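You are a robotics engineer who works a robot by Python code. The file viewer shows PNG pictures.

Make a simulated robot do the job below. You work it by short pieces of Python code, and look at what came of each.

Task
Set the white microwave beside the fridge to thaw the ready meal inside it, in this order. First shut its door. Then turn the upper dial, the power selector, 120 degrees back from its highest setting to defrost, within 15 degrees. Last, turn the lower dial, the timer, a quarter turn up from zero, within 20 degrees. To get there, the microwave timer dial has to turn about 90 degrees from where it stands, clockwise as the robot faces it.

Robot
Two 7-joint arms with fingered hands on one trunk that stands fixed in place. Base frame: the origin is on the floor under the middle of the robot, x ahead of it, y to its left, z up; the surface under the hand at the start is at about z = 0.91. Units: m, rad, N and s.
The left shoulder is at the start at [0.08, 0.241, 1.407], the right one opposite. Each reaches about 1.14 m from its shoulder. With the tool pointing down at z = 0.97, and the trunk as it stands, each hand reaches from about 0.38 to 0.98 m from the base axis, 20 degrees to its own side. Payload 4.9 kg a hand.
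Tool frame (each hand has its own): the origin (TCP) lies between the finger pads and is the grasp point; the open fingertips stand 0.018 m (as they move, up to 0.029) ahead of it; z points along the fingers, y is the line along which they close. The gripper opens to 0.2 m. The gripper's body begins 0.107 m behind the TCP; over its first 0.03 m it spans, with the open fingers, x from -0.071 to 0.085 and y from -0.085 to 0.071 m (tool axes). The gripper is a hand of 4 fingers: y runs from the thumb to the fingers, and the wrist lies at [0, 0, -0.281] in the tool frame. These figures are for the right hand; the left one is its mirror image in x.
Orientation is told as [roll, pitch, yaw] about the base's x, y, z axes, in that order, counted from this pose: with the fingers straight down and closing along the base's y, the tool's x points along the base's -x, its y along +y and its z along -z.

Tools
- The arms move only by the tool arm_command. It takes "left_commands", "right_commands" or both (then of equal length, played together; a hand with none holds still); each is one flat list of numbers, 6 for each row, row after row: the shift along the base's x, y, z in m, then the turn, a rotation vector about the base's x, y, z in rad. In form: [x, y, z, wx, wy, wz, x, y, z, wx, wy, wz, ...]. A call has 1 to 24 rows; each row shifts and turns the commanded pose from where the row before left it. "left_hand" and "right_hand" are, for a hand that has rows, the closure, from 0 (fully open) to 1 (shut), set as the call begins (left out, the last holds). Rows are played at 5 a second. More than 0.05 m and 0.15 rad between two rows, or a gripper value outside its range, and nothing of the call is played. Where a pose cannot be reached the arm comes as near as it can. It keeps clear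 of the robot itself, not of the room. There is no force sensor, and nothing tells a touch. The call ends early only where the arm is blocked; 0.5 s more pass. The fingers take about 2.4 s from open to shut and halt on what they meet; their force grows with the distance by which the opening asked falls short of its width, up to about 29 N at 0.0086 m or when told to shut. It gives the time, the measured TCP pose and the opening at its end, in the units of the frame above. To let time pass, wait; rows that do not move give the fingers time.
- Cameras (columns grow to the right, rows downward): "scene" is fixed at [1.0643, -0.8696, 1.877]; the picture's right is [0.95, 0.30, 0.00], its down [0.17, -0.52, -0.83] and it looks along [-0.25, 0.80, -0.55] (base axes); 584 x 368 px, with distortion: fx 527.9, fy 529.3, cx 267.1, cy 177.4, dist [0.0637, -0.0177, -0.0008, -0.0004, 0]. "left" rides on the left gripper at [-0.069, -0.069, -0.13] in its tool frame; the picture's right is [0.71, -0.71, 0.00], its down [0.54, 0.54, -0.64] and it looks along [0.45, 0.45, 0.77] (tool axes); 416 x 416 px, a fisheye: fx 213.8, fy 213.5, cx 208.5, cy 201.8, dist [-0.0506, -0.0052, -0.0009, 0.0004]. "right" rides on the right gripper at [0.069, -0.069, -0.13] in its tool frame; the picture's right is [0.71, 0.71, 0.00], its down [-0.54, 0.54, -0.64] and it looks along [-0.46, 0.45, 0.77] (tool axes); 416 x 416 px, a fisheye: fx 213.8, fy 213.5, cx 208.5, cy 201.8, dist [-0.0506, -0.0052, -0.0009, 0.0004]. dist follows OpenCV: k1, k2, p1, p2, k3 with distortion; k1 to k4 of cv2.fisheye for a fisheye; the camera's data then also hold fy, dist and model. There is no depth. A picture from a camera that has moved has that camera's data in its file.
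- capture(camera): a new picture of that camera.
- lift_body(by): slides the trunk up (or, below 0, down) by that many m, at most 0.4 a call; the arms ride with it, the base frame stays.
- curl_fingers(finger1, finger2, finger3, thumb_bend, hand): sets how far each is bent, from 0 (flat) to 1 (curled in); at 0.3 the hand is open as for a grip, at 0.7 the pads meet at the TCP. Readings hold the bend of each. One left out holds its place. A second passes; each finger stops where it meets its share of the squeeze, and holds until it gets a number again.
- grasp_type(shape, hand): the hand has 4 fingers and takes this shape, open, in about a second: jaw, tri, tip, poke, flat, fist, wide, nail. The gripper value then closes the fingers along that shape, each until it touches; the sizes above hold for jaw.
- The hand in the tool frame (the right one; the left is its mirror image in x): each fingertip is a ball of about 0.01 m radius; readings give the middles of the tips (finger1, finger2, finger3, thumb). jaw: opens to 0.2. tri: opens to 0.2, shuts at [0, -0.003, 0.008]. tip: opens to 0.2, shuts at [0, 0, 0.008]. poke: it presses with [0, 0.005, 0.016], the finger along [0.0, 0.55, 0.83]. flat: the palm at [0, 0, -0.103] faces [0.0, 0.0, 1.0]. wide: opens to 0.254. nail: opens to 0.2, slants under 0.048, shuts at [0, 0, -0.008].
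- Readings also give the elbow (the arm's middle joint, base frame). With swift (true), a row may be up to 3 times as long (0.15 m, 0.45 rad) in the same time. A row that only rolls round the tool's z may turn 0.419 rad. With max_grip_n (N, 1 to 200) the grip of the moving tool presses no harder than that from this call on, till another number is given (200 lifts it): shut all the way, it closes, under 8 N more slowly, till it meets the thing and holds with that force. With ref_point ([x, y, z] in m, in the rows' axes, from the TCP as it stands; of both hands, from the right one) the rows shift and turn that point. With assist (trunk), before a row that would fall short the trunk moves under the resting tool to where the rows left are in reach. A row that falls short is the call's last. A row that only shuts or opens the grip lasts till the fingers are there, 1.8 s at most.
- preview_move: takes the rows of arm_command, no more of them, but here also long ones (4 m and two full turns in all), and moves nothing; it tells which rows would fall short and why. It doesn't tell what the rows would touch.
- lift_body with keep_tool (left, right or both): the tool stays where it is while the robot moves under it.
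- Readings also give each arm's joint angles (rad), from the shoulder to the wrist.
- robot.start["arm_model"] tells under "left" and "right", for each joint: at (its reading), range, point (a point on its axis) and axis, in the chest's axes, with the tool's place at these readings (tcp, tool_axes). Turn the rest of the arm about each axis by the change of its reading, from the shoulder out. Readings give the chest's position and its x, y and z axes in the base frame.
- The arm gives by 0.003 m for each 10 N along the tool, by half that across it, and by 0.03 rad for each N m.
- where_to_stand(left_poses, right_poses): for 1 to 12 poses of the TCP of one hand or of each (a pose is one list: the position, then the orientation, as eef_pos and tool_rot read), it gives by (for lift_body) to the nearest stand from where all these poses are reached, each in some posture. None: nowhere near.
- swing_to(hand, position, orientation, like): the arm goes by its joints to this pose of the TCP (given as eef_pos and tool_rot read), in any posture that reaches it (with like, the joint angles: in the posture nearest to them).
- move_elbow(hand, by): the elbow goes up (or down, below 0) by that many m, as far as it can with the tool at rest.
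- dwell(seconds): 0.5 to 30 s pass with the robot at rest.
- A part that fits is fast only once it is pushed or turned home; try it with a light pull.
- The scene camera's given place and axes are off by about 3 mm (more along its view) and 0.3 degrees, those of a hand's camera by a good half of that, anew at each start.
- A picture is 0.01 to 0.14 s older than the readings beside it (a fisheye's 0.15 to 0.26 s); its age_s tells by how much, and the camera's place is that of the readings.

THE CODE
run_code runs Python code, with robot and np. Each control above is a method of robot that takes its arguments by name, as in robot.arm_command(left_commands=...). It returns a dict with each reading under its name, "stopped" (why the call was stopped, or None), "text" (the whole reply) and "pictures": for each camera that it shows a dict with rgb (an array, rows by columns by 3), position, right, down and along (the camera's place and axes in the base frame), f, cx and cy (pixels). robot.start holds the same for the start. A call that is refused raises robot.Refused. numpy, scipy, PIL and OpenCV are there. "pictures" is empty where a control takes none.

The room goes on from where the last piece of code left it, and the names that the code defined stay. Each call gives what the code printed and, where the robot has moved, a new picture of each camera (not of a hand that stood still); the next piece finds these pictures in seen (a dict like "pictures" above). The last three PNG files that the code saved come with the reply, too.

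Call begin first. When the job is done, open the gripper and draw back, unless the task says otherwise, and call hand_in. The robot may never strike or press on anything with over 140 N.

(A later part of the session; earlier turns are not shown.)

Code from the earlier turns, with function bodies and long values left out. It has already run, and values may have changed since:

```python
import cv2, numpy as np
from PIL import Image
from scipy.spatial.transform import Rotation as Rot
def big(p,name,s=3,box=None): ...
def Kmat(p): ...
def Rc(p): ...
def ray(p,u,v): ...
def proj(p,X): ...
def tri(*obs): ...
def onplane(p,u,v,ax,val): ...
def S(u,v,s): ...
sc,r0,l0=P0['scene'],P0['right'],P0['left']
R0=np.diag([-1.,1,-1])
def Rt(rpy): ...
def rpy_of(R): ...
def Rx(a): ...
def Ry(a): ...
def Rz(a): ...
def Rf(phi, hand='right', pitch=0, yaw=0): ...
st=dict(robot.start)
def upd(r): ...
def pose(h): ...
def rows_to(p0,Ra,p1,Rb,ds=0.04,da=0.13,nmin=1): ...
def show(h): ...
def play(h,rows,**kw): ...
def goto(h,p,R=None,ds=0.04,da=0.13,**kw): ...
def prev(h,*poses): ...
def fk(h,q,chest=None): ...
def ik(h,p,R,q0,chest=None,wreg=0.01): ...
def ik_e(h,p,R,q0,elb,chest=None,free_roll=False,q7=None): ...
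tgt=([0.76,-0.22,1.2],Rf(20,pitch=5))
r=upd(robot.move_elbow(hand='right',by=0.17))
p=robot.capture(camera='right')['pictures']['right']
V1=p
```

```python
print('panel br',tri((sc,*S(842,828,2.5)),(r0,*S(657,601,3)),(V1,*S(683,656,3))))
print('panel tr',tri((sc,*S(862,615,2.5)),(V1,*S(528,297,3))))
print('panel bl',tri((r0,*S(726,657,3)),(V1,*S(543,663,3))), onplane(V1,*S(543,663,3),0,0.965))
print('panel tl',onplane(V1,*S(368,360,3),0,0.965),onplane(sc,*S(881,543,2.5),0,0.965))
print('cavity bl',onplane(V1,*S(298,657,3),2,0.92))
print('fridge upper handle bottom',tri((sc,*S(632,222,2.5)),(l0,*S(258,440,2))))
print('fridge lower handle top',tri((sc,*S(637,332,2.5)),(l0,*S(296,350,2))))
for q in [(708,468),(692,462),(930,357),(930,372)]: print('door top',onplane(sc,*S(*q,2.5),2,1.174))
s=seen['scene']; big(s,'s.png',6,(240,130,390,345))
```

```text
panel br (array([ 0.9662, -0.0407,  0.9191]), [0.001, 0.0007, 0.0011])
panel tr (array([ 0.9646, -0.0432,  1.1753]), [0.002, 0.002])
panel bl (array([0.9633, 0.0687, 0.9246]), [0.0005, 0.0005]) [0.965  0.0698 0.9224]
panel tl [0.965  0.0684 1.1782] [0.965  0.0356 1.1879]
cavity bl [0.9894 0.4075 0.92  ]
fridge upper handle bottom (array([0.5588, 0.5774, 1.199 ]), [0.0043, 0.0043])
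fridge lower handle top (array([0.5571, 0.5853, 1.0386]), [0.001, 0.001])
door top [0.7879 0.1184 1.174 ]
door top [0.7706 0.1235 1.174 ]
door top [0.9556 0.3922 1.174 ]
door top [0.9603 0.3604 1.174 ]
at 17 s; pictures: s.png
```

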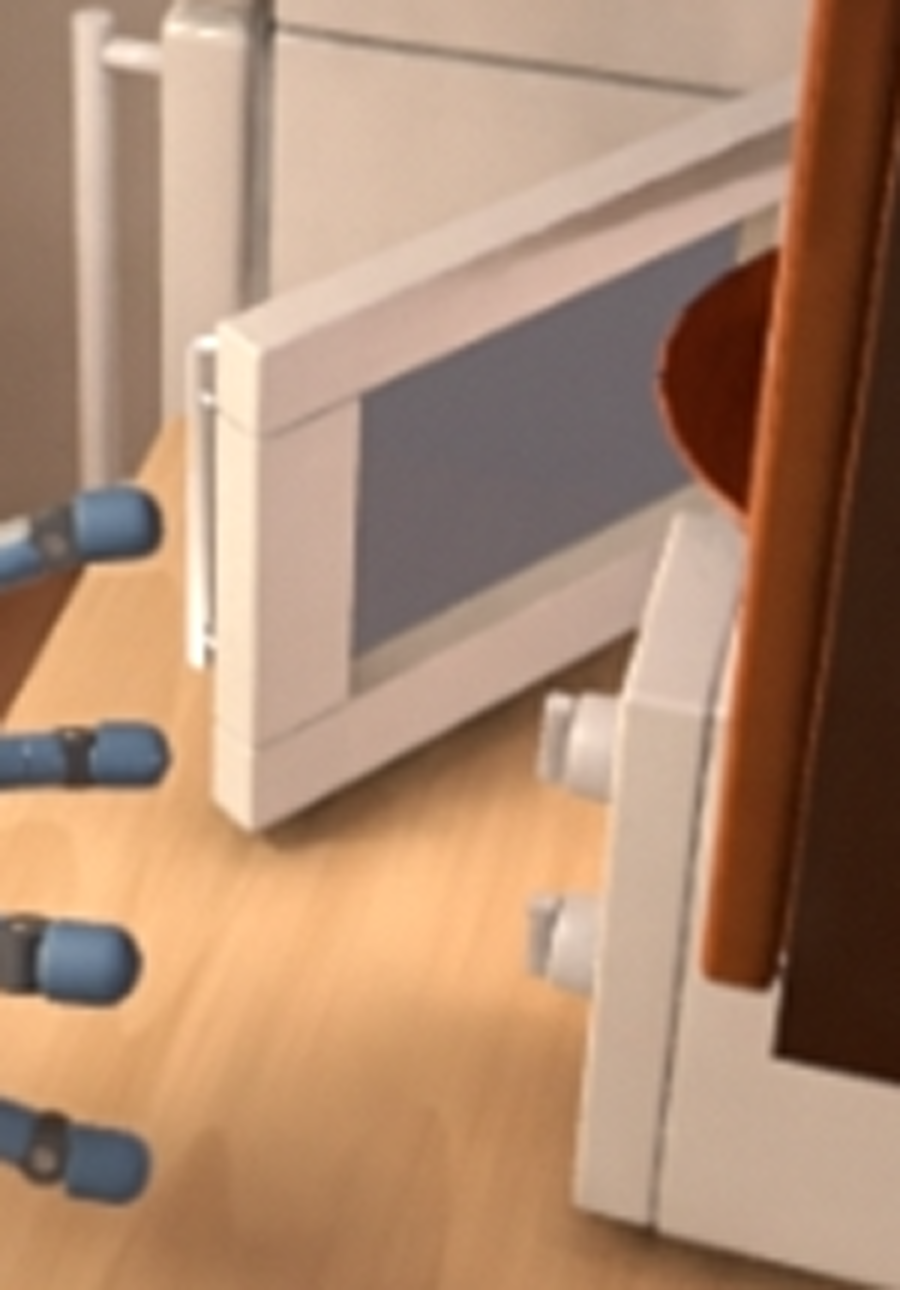

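```python
pL,RL=pose('left')
goto('left',[0.58,0.29,1.39])
goto('left',[0.58,0.29,1.39],Rz(100)@R0)
goto('left',[0.58,0.29,1.39],Rz(195)@R0)
prev('left',([0.68,0.29,1.39],Ry(-22)@Rz(195)@R0))
goto('left',[0.68,0.29,1.39],Ry(-22)@Rz(195)@R0)
p=robot.capture(camera='left')['pictures']['left']; L1=p
big(p,'l.png',3)
```

```text
left pos [0.5792 0.2895 1.3895] rot [0.0, 0.002, 0.0] w 0.1998 q [1.08, 1.904, -1.194, 1.916, -1.122, 1.787, -0.62] elbow [0.3143, 0.5913, 1.5647] t 19.1 stopped None
left pos [0.5815 0.2885 1.3897] rot [0.001, -0.003, 1.742] w 0.1998 q [1.112, 1.998, -1.264, 1.915, -1.068, 1.691, 1.073] elbow [0.2948, 0.5836, 1.6046] t 23.0 stopped None
left pos [0.5796 0.2903 1.3907] rot [-0.002, -0.002, -2.873] w 0.1998 q [1.133, 2.047, -1.295, 1.913, -1.031, 1.648, 2.705] elbow [0.2816, 0.5799, 1.6216] t 26.1 stopped None
every row is in reach
left fingertips at the last pose, as now bent (base frame): [[0.585, 0.262, 1.342], [0.709, 0.184, 1.393], [0.782, 0.318, 1.422], [0.657, 0.397, 1.372]]
left pos [0.6797 0.2911 1.3893] rot [0.105, 0.371, -2.865] w 0.1998 q [1.122, 1.95, -1.262, 1.962, -1.41, 1.456, 2.754] elbow [0.293, 0.5915, 1.5807] t 27.3 stopped None
at 27 s; pictures: scene, left, l.png
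```

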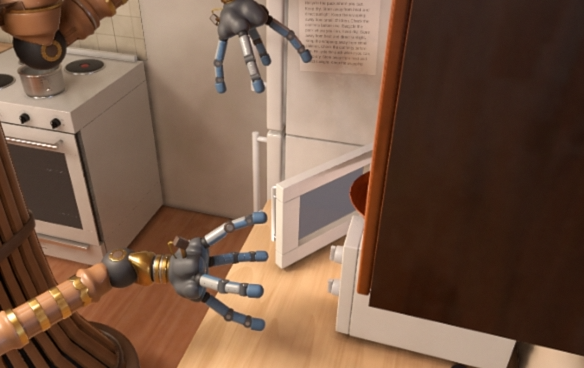

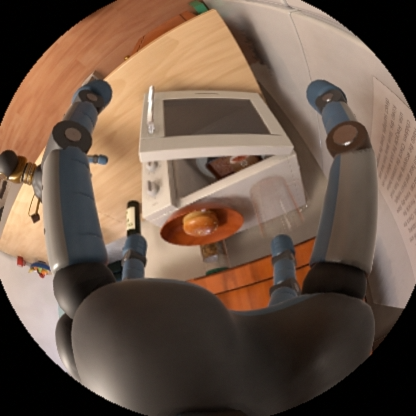

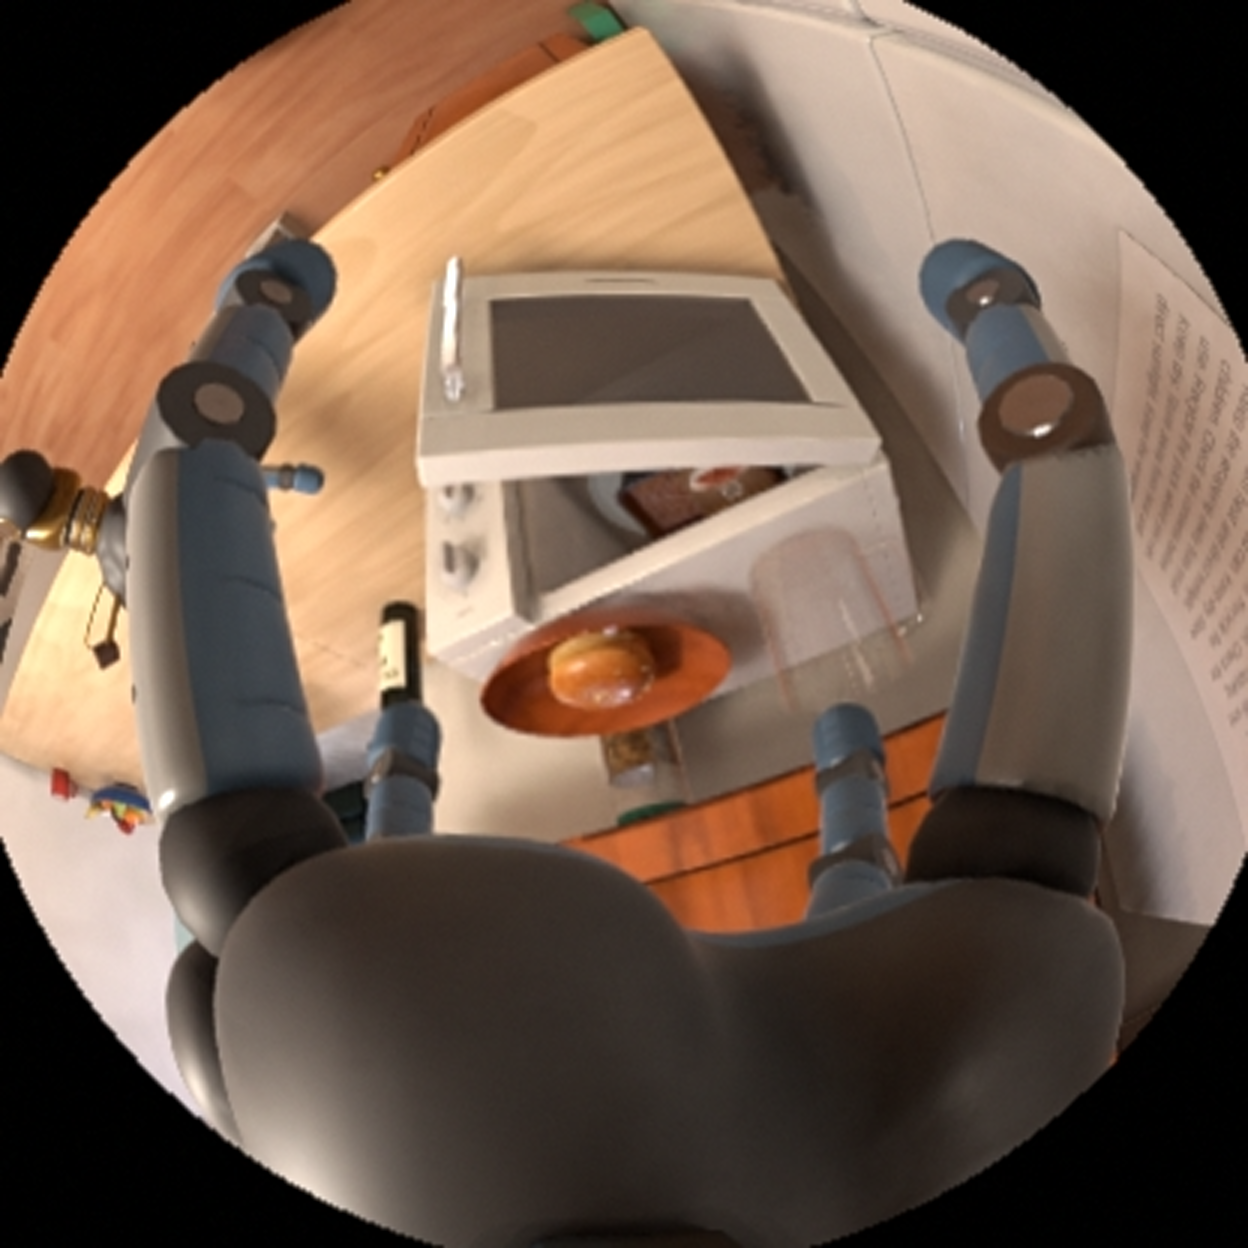

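```python
for n,q in dict(free_out=(419,457),free_in=(424,485),hinge_out=(880,437),hinge_in=(872,462),body_tl=(886,458),panel_tr=(428,655),panel_tl=(517,617),body_at_panel=(533,626)).items():
    print(n,onplane(L1,*S(*q,3),2,1.176))
s6=lambda u,v:(240+(u+.5)/6-.5,130+(v+.5)/6-.5)
print('free out top',tri((L1,*S(419,457,3)),(sc,*s6(218,325))))
print('free in top',tri((L1,*S(424,485,3)),(sc,*s6(263,348))))
print('handle top',tri((L1,*S(452,383,3)),(sc,*s6(200,345))))
print('handle bottom',tri((L1,*S(455,260,3)),(sc,*s6(198,665))))
print('panel tr',tri((L1,*S(428,655,3)),(sc,*s6(622,697)),(V1,*S(528,297,3))))
print('panel tl',tri((L1,*S(517,617,3)),(sc,*s6(677,513)),(V1,*S(368,360,3))))
```

```text
free_out [0.7668 0.1338 1.176 ]
free_in [0.7891 0.1181 1.176 ]
hinge_out [0.9615 0.4123 1.176 ]
hinge_in [0.9882 0.4    1.176 ]
body_tl [0.9912 0.4128 1.176 ]
panel_tr [ 0.9685 -0.0478  1.176 ]
panel_tl [0.9763 0.0594 1.176 ]
body_at_panel [1.0008 0.0601 1.176 ]
free out top (array([0.7684, 0.1305, 1.1717]), [0.0014, 0.0014])
free in top (array([0.7901, 0.1165, 1.174 ]), [0.0005, 0.0005])
handle top (array([0.7531, 0.1679, 1.1359]), [0.0049, 0.0049])
handle bottom (array([0.7499, 0.1716, 0.9591]), [0.0026, 0.0026])
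panel tr (array([ 0.9634, -0.0446,  1.1768]), [0.0024, 0.0029, 0.002])
panel tl (array([0.9642, 0.0638, 1.1783]), [0.0054, 0.0057, 0.0029])
at 27 s; pictures: none, as the robot has not moved
```

```python
H=np.array([0.975,0.405])
def doorpt(th,r=0.235,gap=0.0,z=1.09):
    t=np.radians(th); xy=H+r*np.array([-np.sin(t),-np.cos(t)])+(0.012+0.02+gap)*np.array([-np.cos(t),np.sin(t)])
    return np.array([xy[0],xy[1],z])
def doorR(th): return Rf(180,'left',pitch=20,yaw=-(8+th*0.55))
A=(np.array([0.73,0.28,1.25]),Rf(180,'left',pitch=40,yaw=-27))
B=(doorpt(35,gap=0.05),doorR(35))
print(B[0])
prev('left',A,B,(doorpt(17),doorR(17)),(doorpt(0),doorR(0)))
q=np.array(st['left_joint angles']);p0,Ra=pose('left')
for tp,tR in (A,B,(doorpt(0),doorR(0))):
    for row in rows_to(p0,Ra,tp,tR):
        p0=p0+row[:3];Ra=Rot.from_rotvec(row[3:]).as_matrix()@Ra
        q,e=ik('left',p0,Ra,q)
    print(q.round(2),e,fk('left',q)[2][[3,5]].round(2))
```

```text
[0.77303907 0.25953254 1.09      ]
left hand would fall short: row 4 (row 4: joint 5 at its end (1 is at the shoulder); short by 0.044 m and 0.105 rad; another posture of the arm reaches the last pose; with assist the robot looks for a place from which the rows are in reach)
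left fingertips at the last pose, as now bent (base frame): [[0.914, 0.095, 1.015], [0.967, 0.088, 1.161], [0.988, 0.242, 1.161], [0.935, 0.249, 1.015]]
[ 1.3   1.46 -1.45  2.16 -1.96  0.93  2.83] 3.57044250250192e-05 [[0.24 0.66 1.36]
 [0.54 0.38 1.43]]
[ 1.39  0.99 -1.72  2.01 -2.47  0.5   2.69] 3.065689210702256e-05 [[0.19 0.6  1.16]
 [0.54 0.38 1.19]]
[ 0.29  0.46 -0.39  1.64 -2.86  0.84  2.31] 0.08464959152548535 [[0.31 0.29 1.03]
 [0.69 0.24 1.18]]
at 27 s; pictures: scene
```

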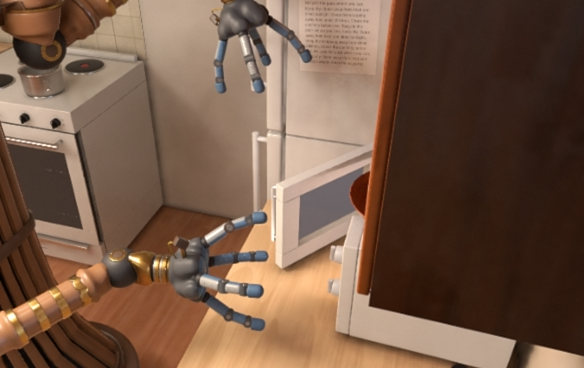

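```python
for pit,yaw in ((30,-27),(35,-25),(25,-30)):
    RR=Rf(180,'left',pitch=pit,yaw=yaw)
    print(pit,yaw)
    prev('left',A,(doorpt(35,gap=0.05),RR),(doorpt(17),RR),(doorpt(-3),RR))
    q=np.array(st['left_joint angles']);p0,Ra=pose('left')
    for tp,tR in (A,(doorpt(35,gap=0.05),RR),(doorpt(0),RR)):
        for row in rows_to(p0,Ra,tp,tR):
            p0=p0+row[:3];Ra=Rot.from_rotvec(row[3:]).as_matrix()@Ra
            q,e=ik('left',p0,Ra,q)
        print(q.round(2),round(e,4),fk('left',q)[2][[3,5]].round(2).tolist())
```

```text
30 -27
every row is in reach
left fingertips at the last pose, as now bent (base frame): [[0.892, 0.113, 1.019], [0.962, 0.078, 1.154], [1.032, 0.217, 1.154], [0.963, 0.252, 1.019]]
[ 1.3   1.46 -1.45  2.16 -1.96  0.93  2.83] 0.0 [[0.24, 0.66, 1.36], [0.54, 0.38, 1.43]]
[ 1.31  1.11 -1.69  2.03 -2.38  0.67  2.76] 0.0 [[0.22, 0.61, 1.21], [0.56, 0.37, 1.23]]
[ 0.84  1.17 -1.53  1.55 -2.33  0.59  2.77] 0.0 [[0.39, 0.52, 1.24], [0.73, 0.28, 1.23]]
35 -25
every row is in reach
left fingertips at the last pose, as now bent (base frame): [[0.889, 0.113, 1.022], [0.97, 0.076, 1.149], [1.035, 0.217, 1.15], [0.954, 0.255, 1.022]]
[ 1.3   1.46 -1.45  2.16 -1.96  0.93  2.83] 0.0 [[0.24, 0.66, 1.36], [0.54, 0.38, 1.43]]
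[ 1.26  1.16 -1.67  2.03 -2.37  0.77  2.84] 0.0 [[0.24, 0.62, 1.23], [0.56, 0.36, 1.25]]
[ 0.8   1.22 -1.54  1.54 -2.3   0.69  2.82] 0.0 [[0.4, 0.51, 1.26], [0.73, 0.27, 1.25]]
25 -30
every row is in reach
left fingertips at the last pose, as now bent (base frame): [[0.895, 0.113, 1.017], [0.952, 0.08, 1.158], [1.03, 0.215, 1.158], [0.973, 0.248, 1.017]]
[ 1.3   1.46 -1.45  2.16 -1.96  0.93  2.83] 0.0 [[0.24, 0.66, 1.36], [0.54, 0.38, 1.43]]
[ 1.35  1.09 -1.72  2.   -2.32  0.53  2.64] 0.0 [[0.21, 0.61, 1.2], [0.55, 0.39, 1.21]]
[ 0.87  1.14 -1.55  1.54 -2.29  0.46  2.67] 0.0 [[0.37, 0.52, 1.22], [0.72, 0.3, 1.21]]
at 27 s; pictures: scene
```

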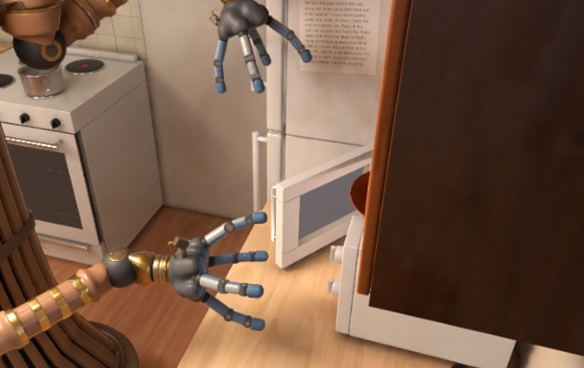

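```python
RD=Rf(180,'left',pitch=30,yaw=-27)
goto('right',[0.78,-0.15,1.13],Rf(20,pitch=0,yaw=30))
play('left',[[0]*6],left_hand=1.0)
goto('left',*A)
print(st['left_fingertips'])
goto('left',doorpt(35,gap=0.05),RD,ds=0.03)
print(st['left_fingertips'])
```

```text
right pos [ 0.7787 -0.15    1.1302] rot [-1.574, 0.437, 2.091] w 0.1999 q [1.244, 1.018, -1.885, 2.016, -0.675, -0.344, -1.96] elbow [0.2406, -0.5816, 1.1619] t 29.0 stopped None
left pos [0.7311 0.2799 1.2483] rot [0.693, 0.571, -2.618] w 0.0001 q [1.304, 1.475, -1.45, 2.173, -1.957, 0.927, 2.843] elbow [0.2379, 0.6582, 1.3701] t 37.0 stopped None
[[-0.0094, 0.0003, 0.0085], [-0.0007, 0.0093, 0.0092], [0.0087, 0.0004, 0.0087], [-0.0001, -0.0096, 0.0079]]
left pos [0.7709 0.2572 1.092 ] rot [0.89, 0.658, -2.502] w 0.0001 q [1.332, 0.97, -1.597, 2.056, -2.361, 0.787, 2.623] elbow [0.2056, 0.5879, 1.1559] t 38.8 stopped None
[[-0.0094, 0.0003, 0.0085], [0.0002, 0.0094, 0.0085], [0.0087, 0.0004, 0.0087], [-0.0001, -0.0096, 0.0079]]
at 39 s; pictures: scene, right, left
```

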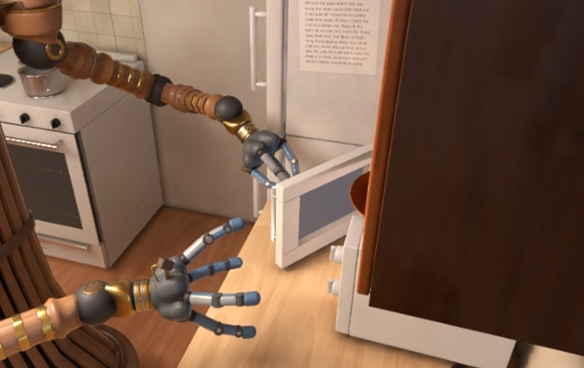

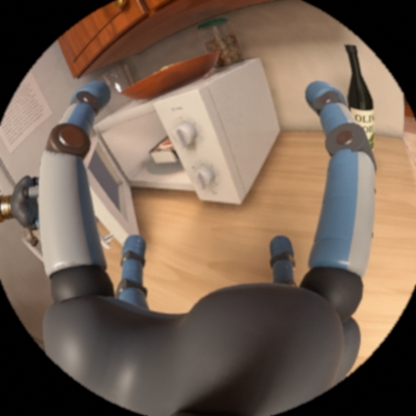

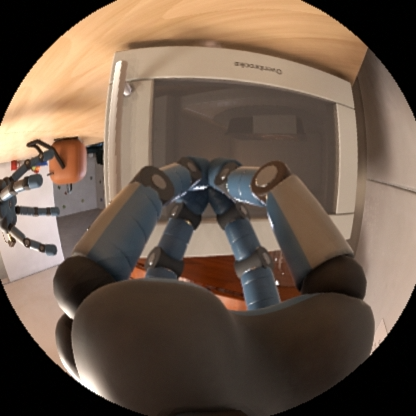

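```python
def path(h,pts,**kw):
    p0,Ra=pose(h); rows=[]
    for p,R in pts:
        rows+=rows_to(p0,Ra,p,R,kw.get('ds',0.04),kw.get('da',0.13)); p0,Ra=np.array(p,float),R
    kw.pop('ds',None);kw.pop('da',None)
    r=play(h,rows,**kw); show(h); return r
path('left',[(doorpt(35),RD)]+[(doorpt(t),RD) for t in np.arange(33,5.9,-1.5)],ds=0.012)
big(robot.capture(camera='right')['pictures']['right'],'r.png',3)
```

```text
left pos [0.9198 0.1737 1.0887] rot [0.89, 0.662, -2.502] w 0.0001 q [0.878, 0.984, -1.374, 1.655, -2.389, 0.747, 2.62] elbow [0.3508, 0.5049, 1.1682] t 44.1 stopped None
at 44 s; pictures: scene, left, r.png
```

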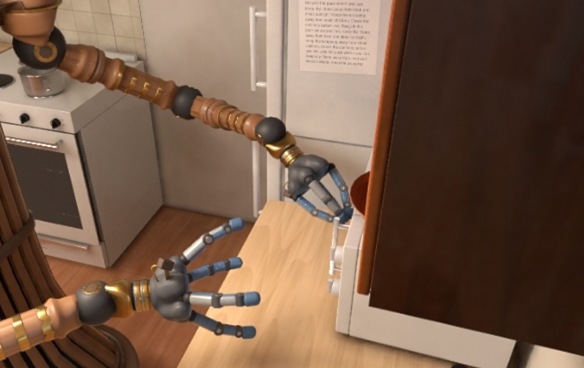

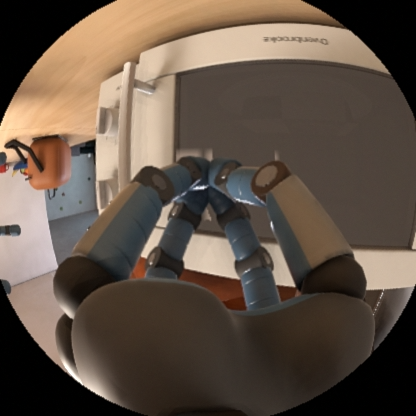

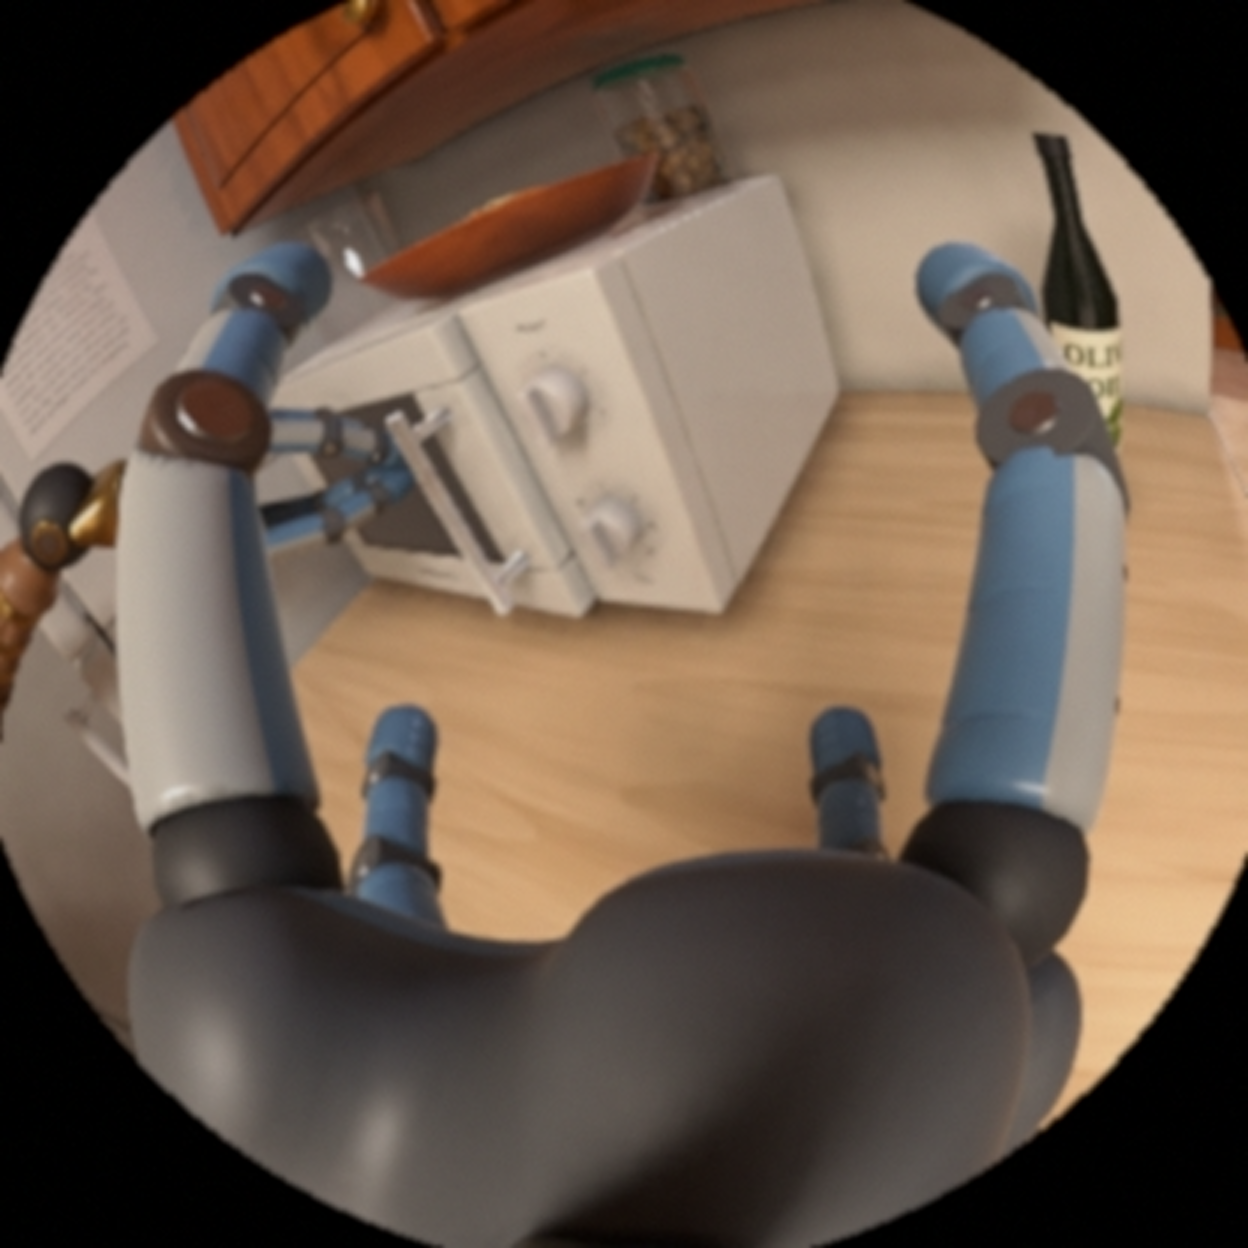

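```python
ims=[]
for i in range(4):
    p0,_=pose('left')
    play('left',[[0.0025,0,0,0,0,0]]*2); show('left'); print(st['left_fingertips'],st['left_bend'])
    p=robot.capture(camera='right')['pictures']['right']
    ims.append(cv2.resize(p['rgb'][90:220,110:250],None,fx=4,fy=4,interpolation=cv2.INTER_CUBIC))
Image.fromarray(np.vstack([np.hstack(ims[:2]),np.hstack(ims[2:])])).save('r.png')
```

```text
left pos [0.9258 0.1753 1.0895] rot [0.89, 0.662, -2.5] w 0.0001 q [0.869, 0.991, -1.368, 1.637, -2.381, 0.742, 2.611] elbow [0.3554, 0.5029, 1.1711] t 45.0 stopped None
[[-0.0094, 0.0003, 0.0085], [0.0002, 0.0094, 0.0085], [0.0087, 0.0004, 0.0087], [-0.0001, -0.0096, 0.0079]] [0.7, 0.69, 0.7, 0.7]
left pos [0.9298 0.1759 1.0882] rot [0.89, 0.662, -2.5] w 0.0001 q [0.859, 0.995, -1.363, 1.621, -2.374, 0.735, 2.606] elbow [0.3593, 0.5024, 1.1702] t 45.7 stopped None
[[-0.0094, 0.0003, 0.0085], [0.0002, 0.0094, 0.0085], [0.0087, 0.0004, 0.0087], [-0.0001, -0.0096, 0.0079]] [0.7, 0.69, 0.7, 0.7]
left pos [0.9357 0.1754 1.0906] rot [0.891, 0.664, -2.501] w 0.0001 q [0.852, 1.011, -1.372, 1.604, -2.367, 0.721, 2.613] elbow [0.366, 0.502, 1.1779] t 46.8 stopped None
[[-0.0094, 0.0003, 0.0085], [0.0002, 0.0094, 0.0085], [0.0087, 0.0004, 0.0087], [-0.0001, -0.0096, 0.0079]] [0.7, 0.69, 0.7, 0.7]
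left pos [0.9376 0.1756 1.0887] rot [0.89, 0.664, -2.504] w 0.0001 q [0.845, 1.014, -1.368, 1.593, -2.358, 0.717, 2.606] elbow [0.3654, 0.5033, 1.1784] t 47.5 stopped None
[[-0.0094, 0.0003, 0.0085], [0.0002, 0.0094, 0.0085], [0.0085, 0.0, 0.009], [-0.0001, -0.0096, 0.0079]] [0.7, 0.69, 0.7, 0.7]
at 48 s; pictures: scene, left, r.png
```

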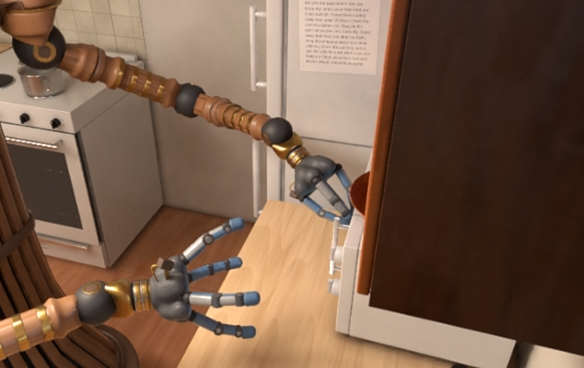

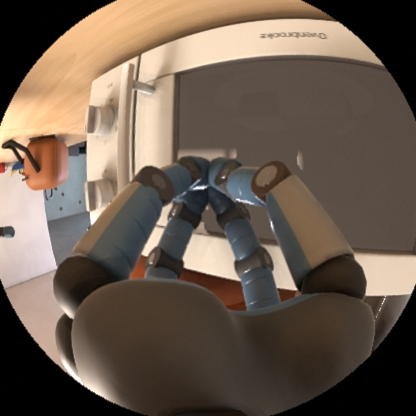

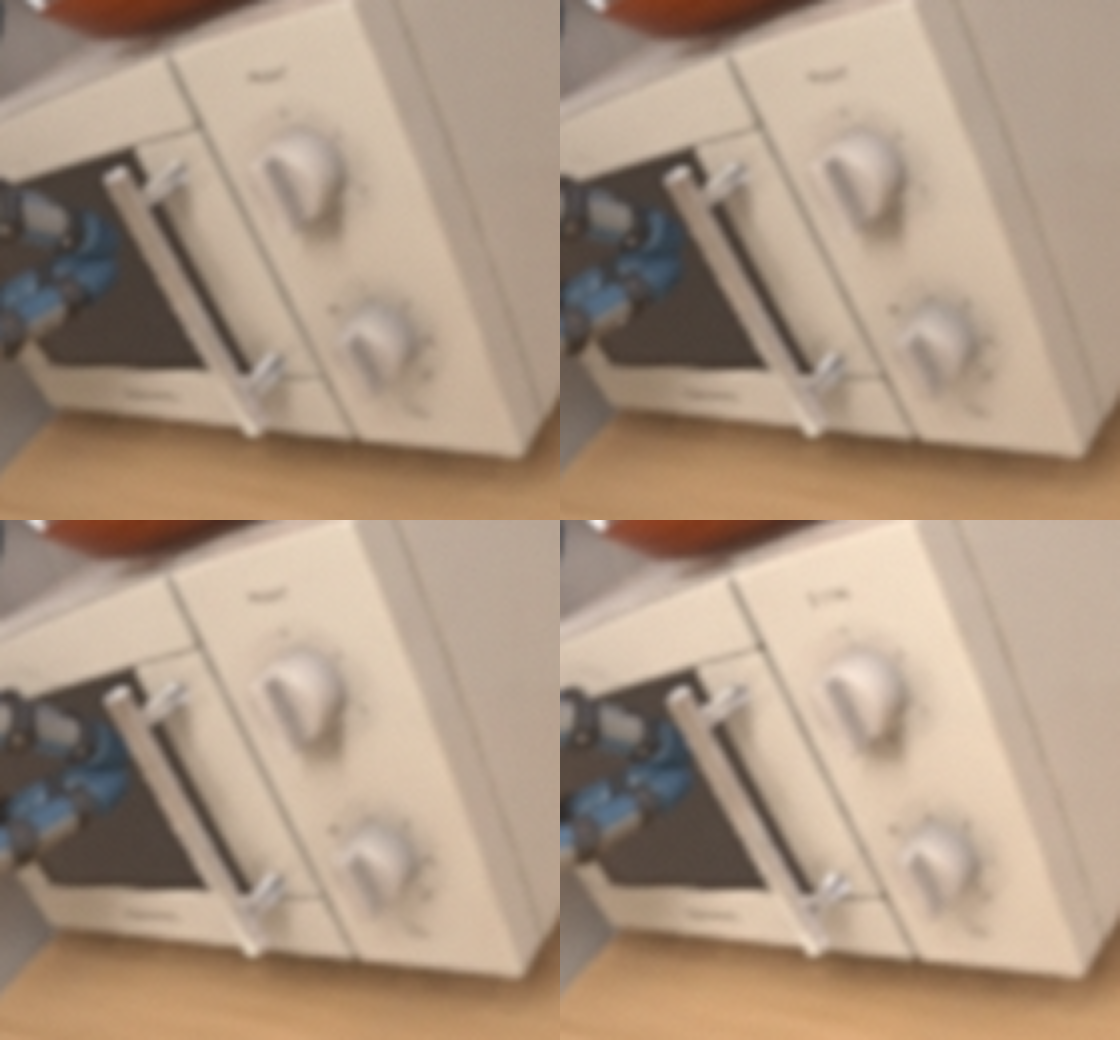

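```python
goto('left',[0.84,0.22,1.12],RD,ds=0.025)
goto('left',[0.78,0.24,1.15],RD,ds=0.03,left_hand=0.0)
play('left',[[0]*6],left_hand=0.0)
p=robot.capture(camera='right')['pictures']['right']; V2=p
big(p,'r.png',6,(90,70,290,230))
```

```text
left pos [0.8423 0.2212 1.1215] rot [0.887, 0.656, -2.499] w 0.0001 q [1.096, 0.97, -1.419, 1.909, -2.358, 0.857, 2.627] elbow [0.2879, 0.5515, 1.1602] t 49.6 stopped None
left pos [0.7798 0.2417 1.1507] rot [0.886, 0.655, -2.505] w 0.1974 q [1.243, 0.976, -1.449, 2.094, -2.327, 0.927, 2.648] elbow [0.2421, 0.5801, 1.1612] t 50.8 stopped None
at 52 s; pictures: scene, left, r.png
```

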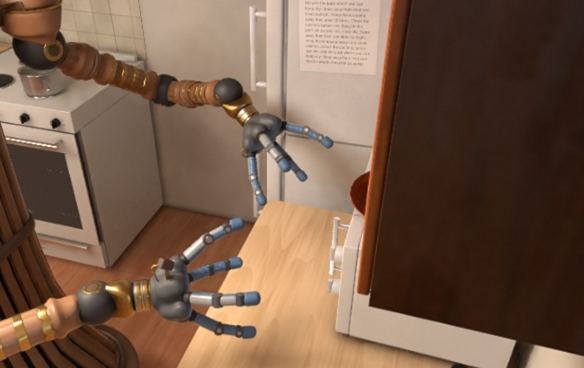

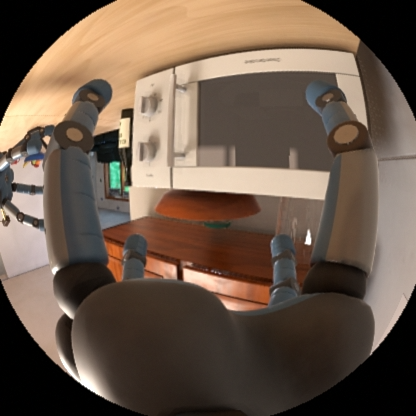

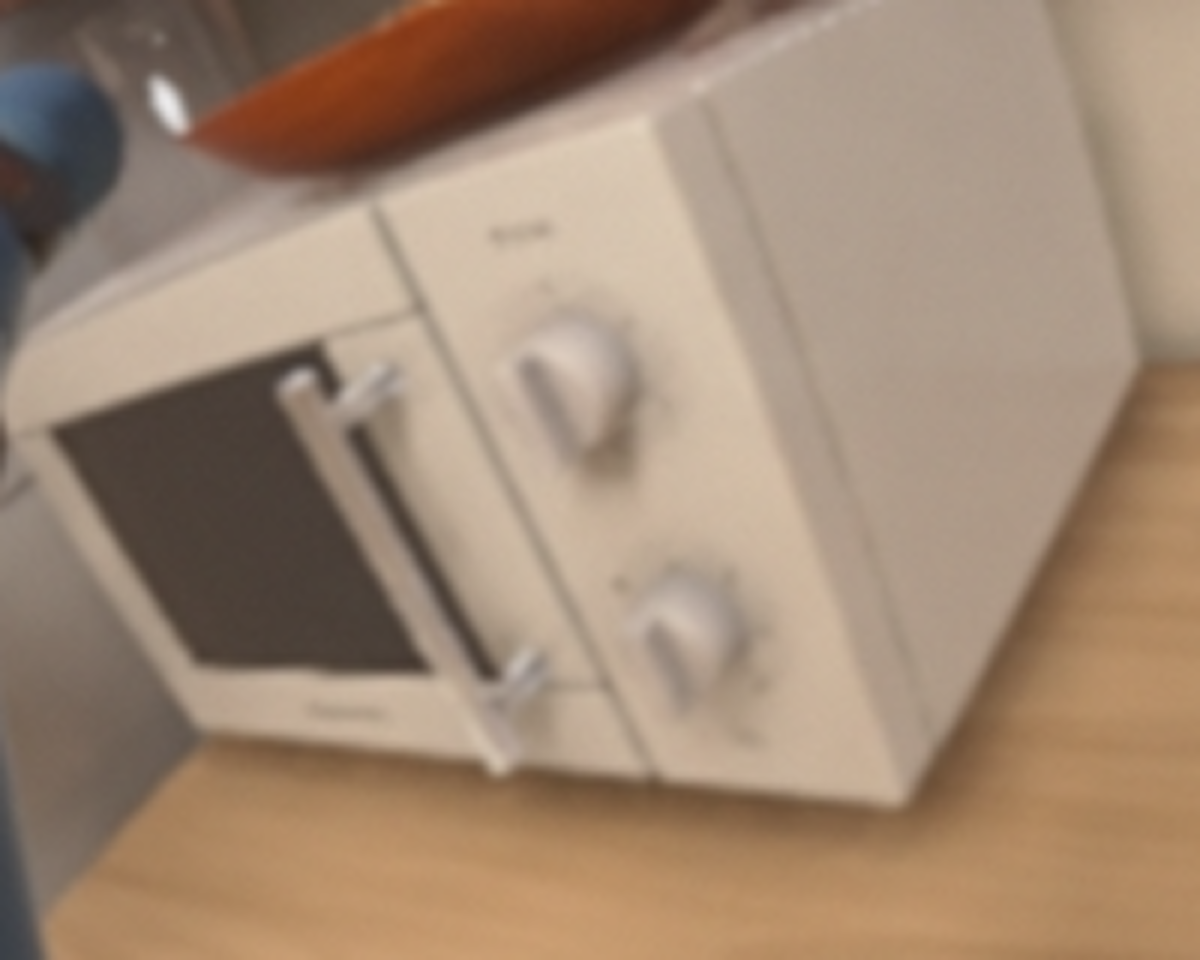

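```python
def cap(c,n=3):
    ps=[robot.capture(camera=c)['pictures'][c] for i in range(n)]
    p=dict(ps[-1]); p['rgb']=np.mean([q['rgb'].astype(float) for q in ps],0).round().astype(np.uint8); return p
def rect(p,x,yc=0.013,zc=1.06,w=0.13,h=0.22,res=0.00025):
    ys=yc+w/2-np.arange(int(w/res))*res; zs=zc+h/2-np.arange(int(h/res))*res
    Y,Z=np.meshgrid(ys,zs); uv=proj(p,np.stack([np.full(Y.size,x),Y.ravel(),Z.ravel()],1)).astype(np.float32).reshape(*Y.shape,2)
    return cv2.remap(p['rgb'],uv[...,0],uv[...,1],cv2.INTER_CUBIC)
def stretch(im,lo=1,hi=99.5):
    a,b=np.percentile(im,[lo,hi]); return np.clip((im.astype(float)-a)/(b-a)*255,0,255).astype(np.uint8)
goto('right',[0.87,0.0,1.06],Rf(0))
robot.dwell(seconds=0.5)
V3=cap('right'); VL=cap('left')
big(V3,'r.png',3)
Image.fromarray(np.hstack([stretch(rect(V3,0.965)),stretch(rect(V2,0.965)),stretch(rect(VL,0.965))])).save('rect.png')
```

```text
right pos [ 0.8692 -0.0023  1.0595] rot [-1.565, 0.784, 1.581] w 0.1999 q [0.52, 0.791, -1.614, 1.618, -0.778, -1.108, -2.354] elbow [0.3747, -0.364, 1.0931] t 53.8 stopped None
at 54 s; pictures: scene, right, r.png, rect.png
```

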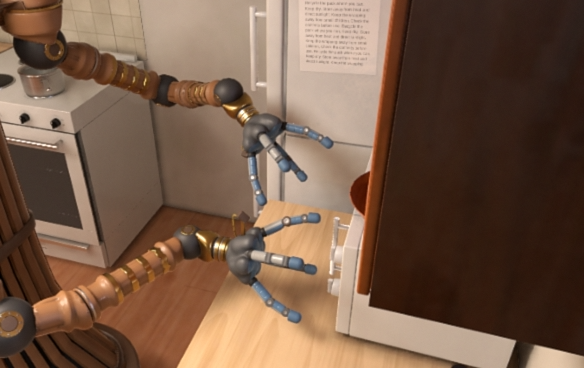

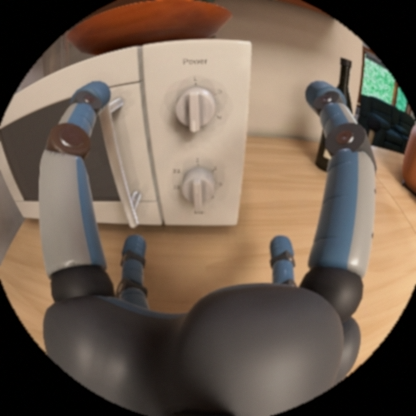

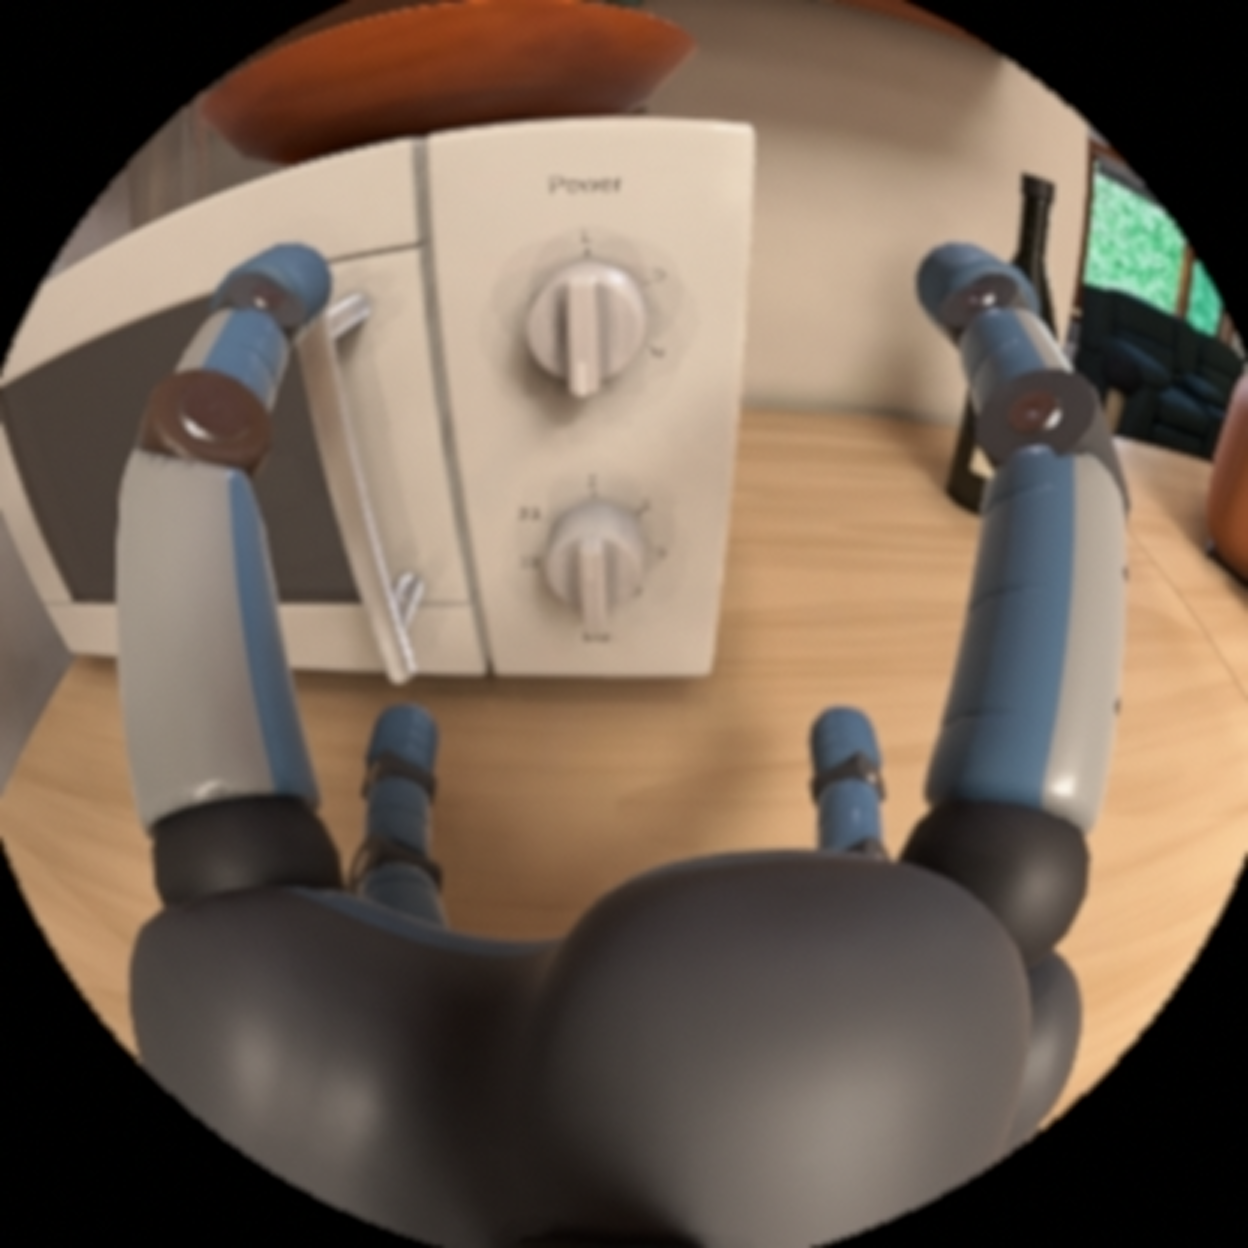

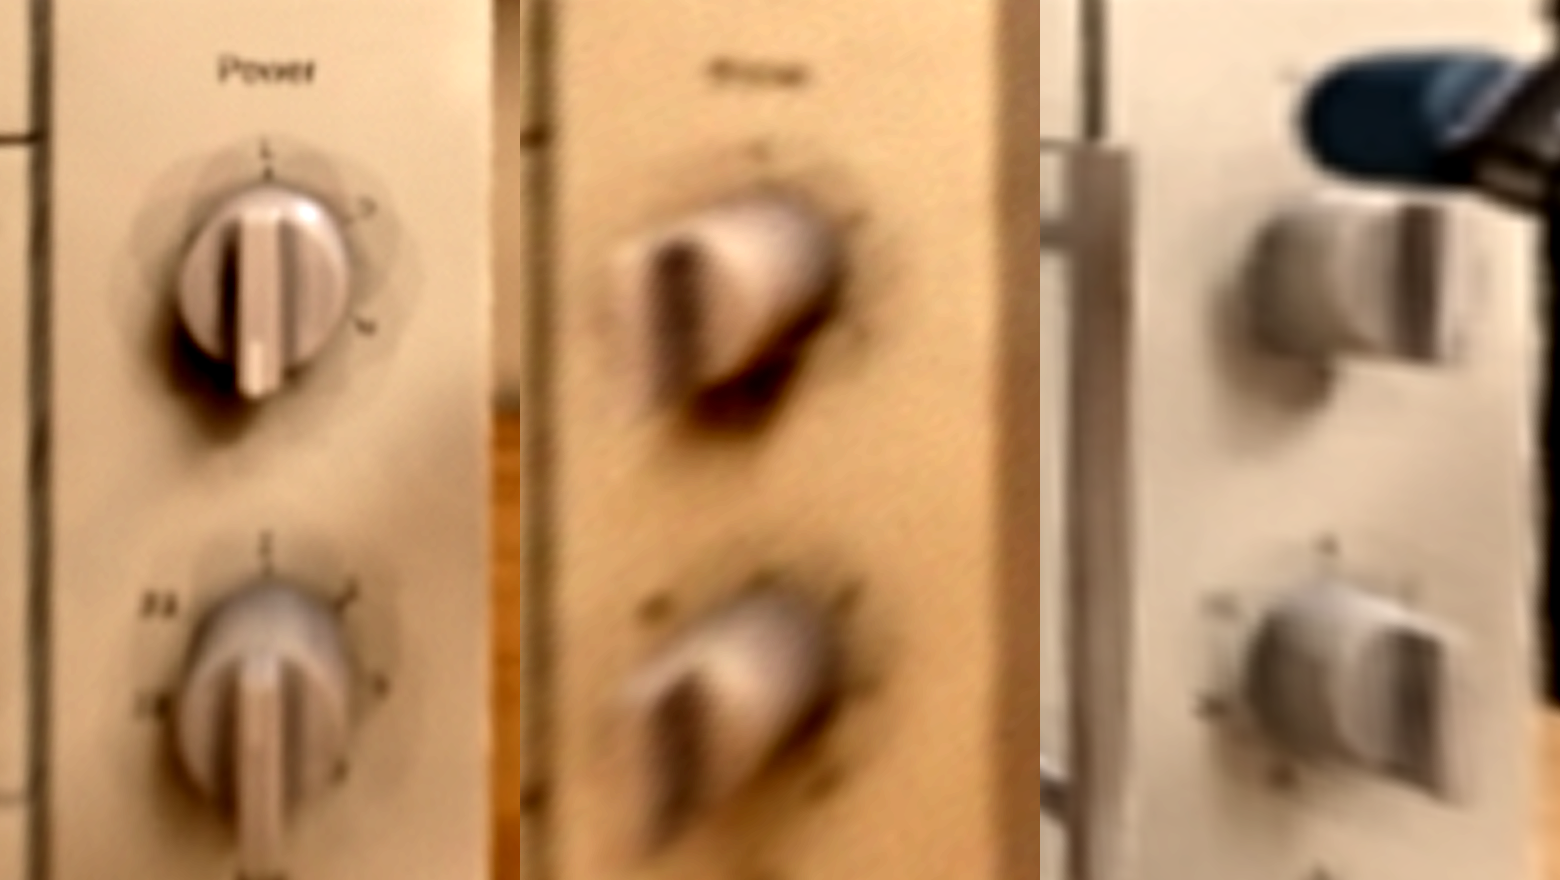

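```python
goto('right',[0.88,0.01,1.10],Rf(0)); robot.dwell(seconds=0.5); V4=cap('right')
goto('right',[0.87,0.01,1.10],Rf(90)); robot.dwell(seconds=0.5); V5=cap('right')
goto('right',[0.87,0.02,1.06],Rf(90,yaw=0)); robot.dwell(seconds=0.5); V6=cap('right')
Image.fromarray(np.hstack([stretch(rect(v,0.965,zc=1.05,h=0.24)) for v in (V4,V5,V6)])).save('rect.png')
```

```text
right pos [0.8797 0.0114 1.1004] rot [-1.577, 0.787, 1.564] w 0.1999 q [0.466, 0.834, -1.557, 1.634, -0.721, -1.145, -2.412] elbow [0.3958, -0.3539, 1.108] t 55.9 stopped None
right pos [0.8712 0.0106 1.1016] rot [-1.571, -0.79, 1.571] w 0.1999 q [0.367, 0.503, -1.143, 1.66, -0.871, -0.897, -1.14] elbow [0.3071, -0.2865, 1.023] t 59.4 stopped None
right pos [0.8709 0.0191 1.0595] rot [-1.572, -0.788, 1.571] w 0.1999 q [0.353, 0.485, -1.164, 1.576, -0.963, -0.874, -1.03] elbow [0.2998, -0.2817, 1.0206] t 60.9 stopped None
at 61 s; pictures: scene, right, rect.png
```

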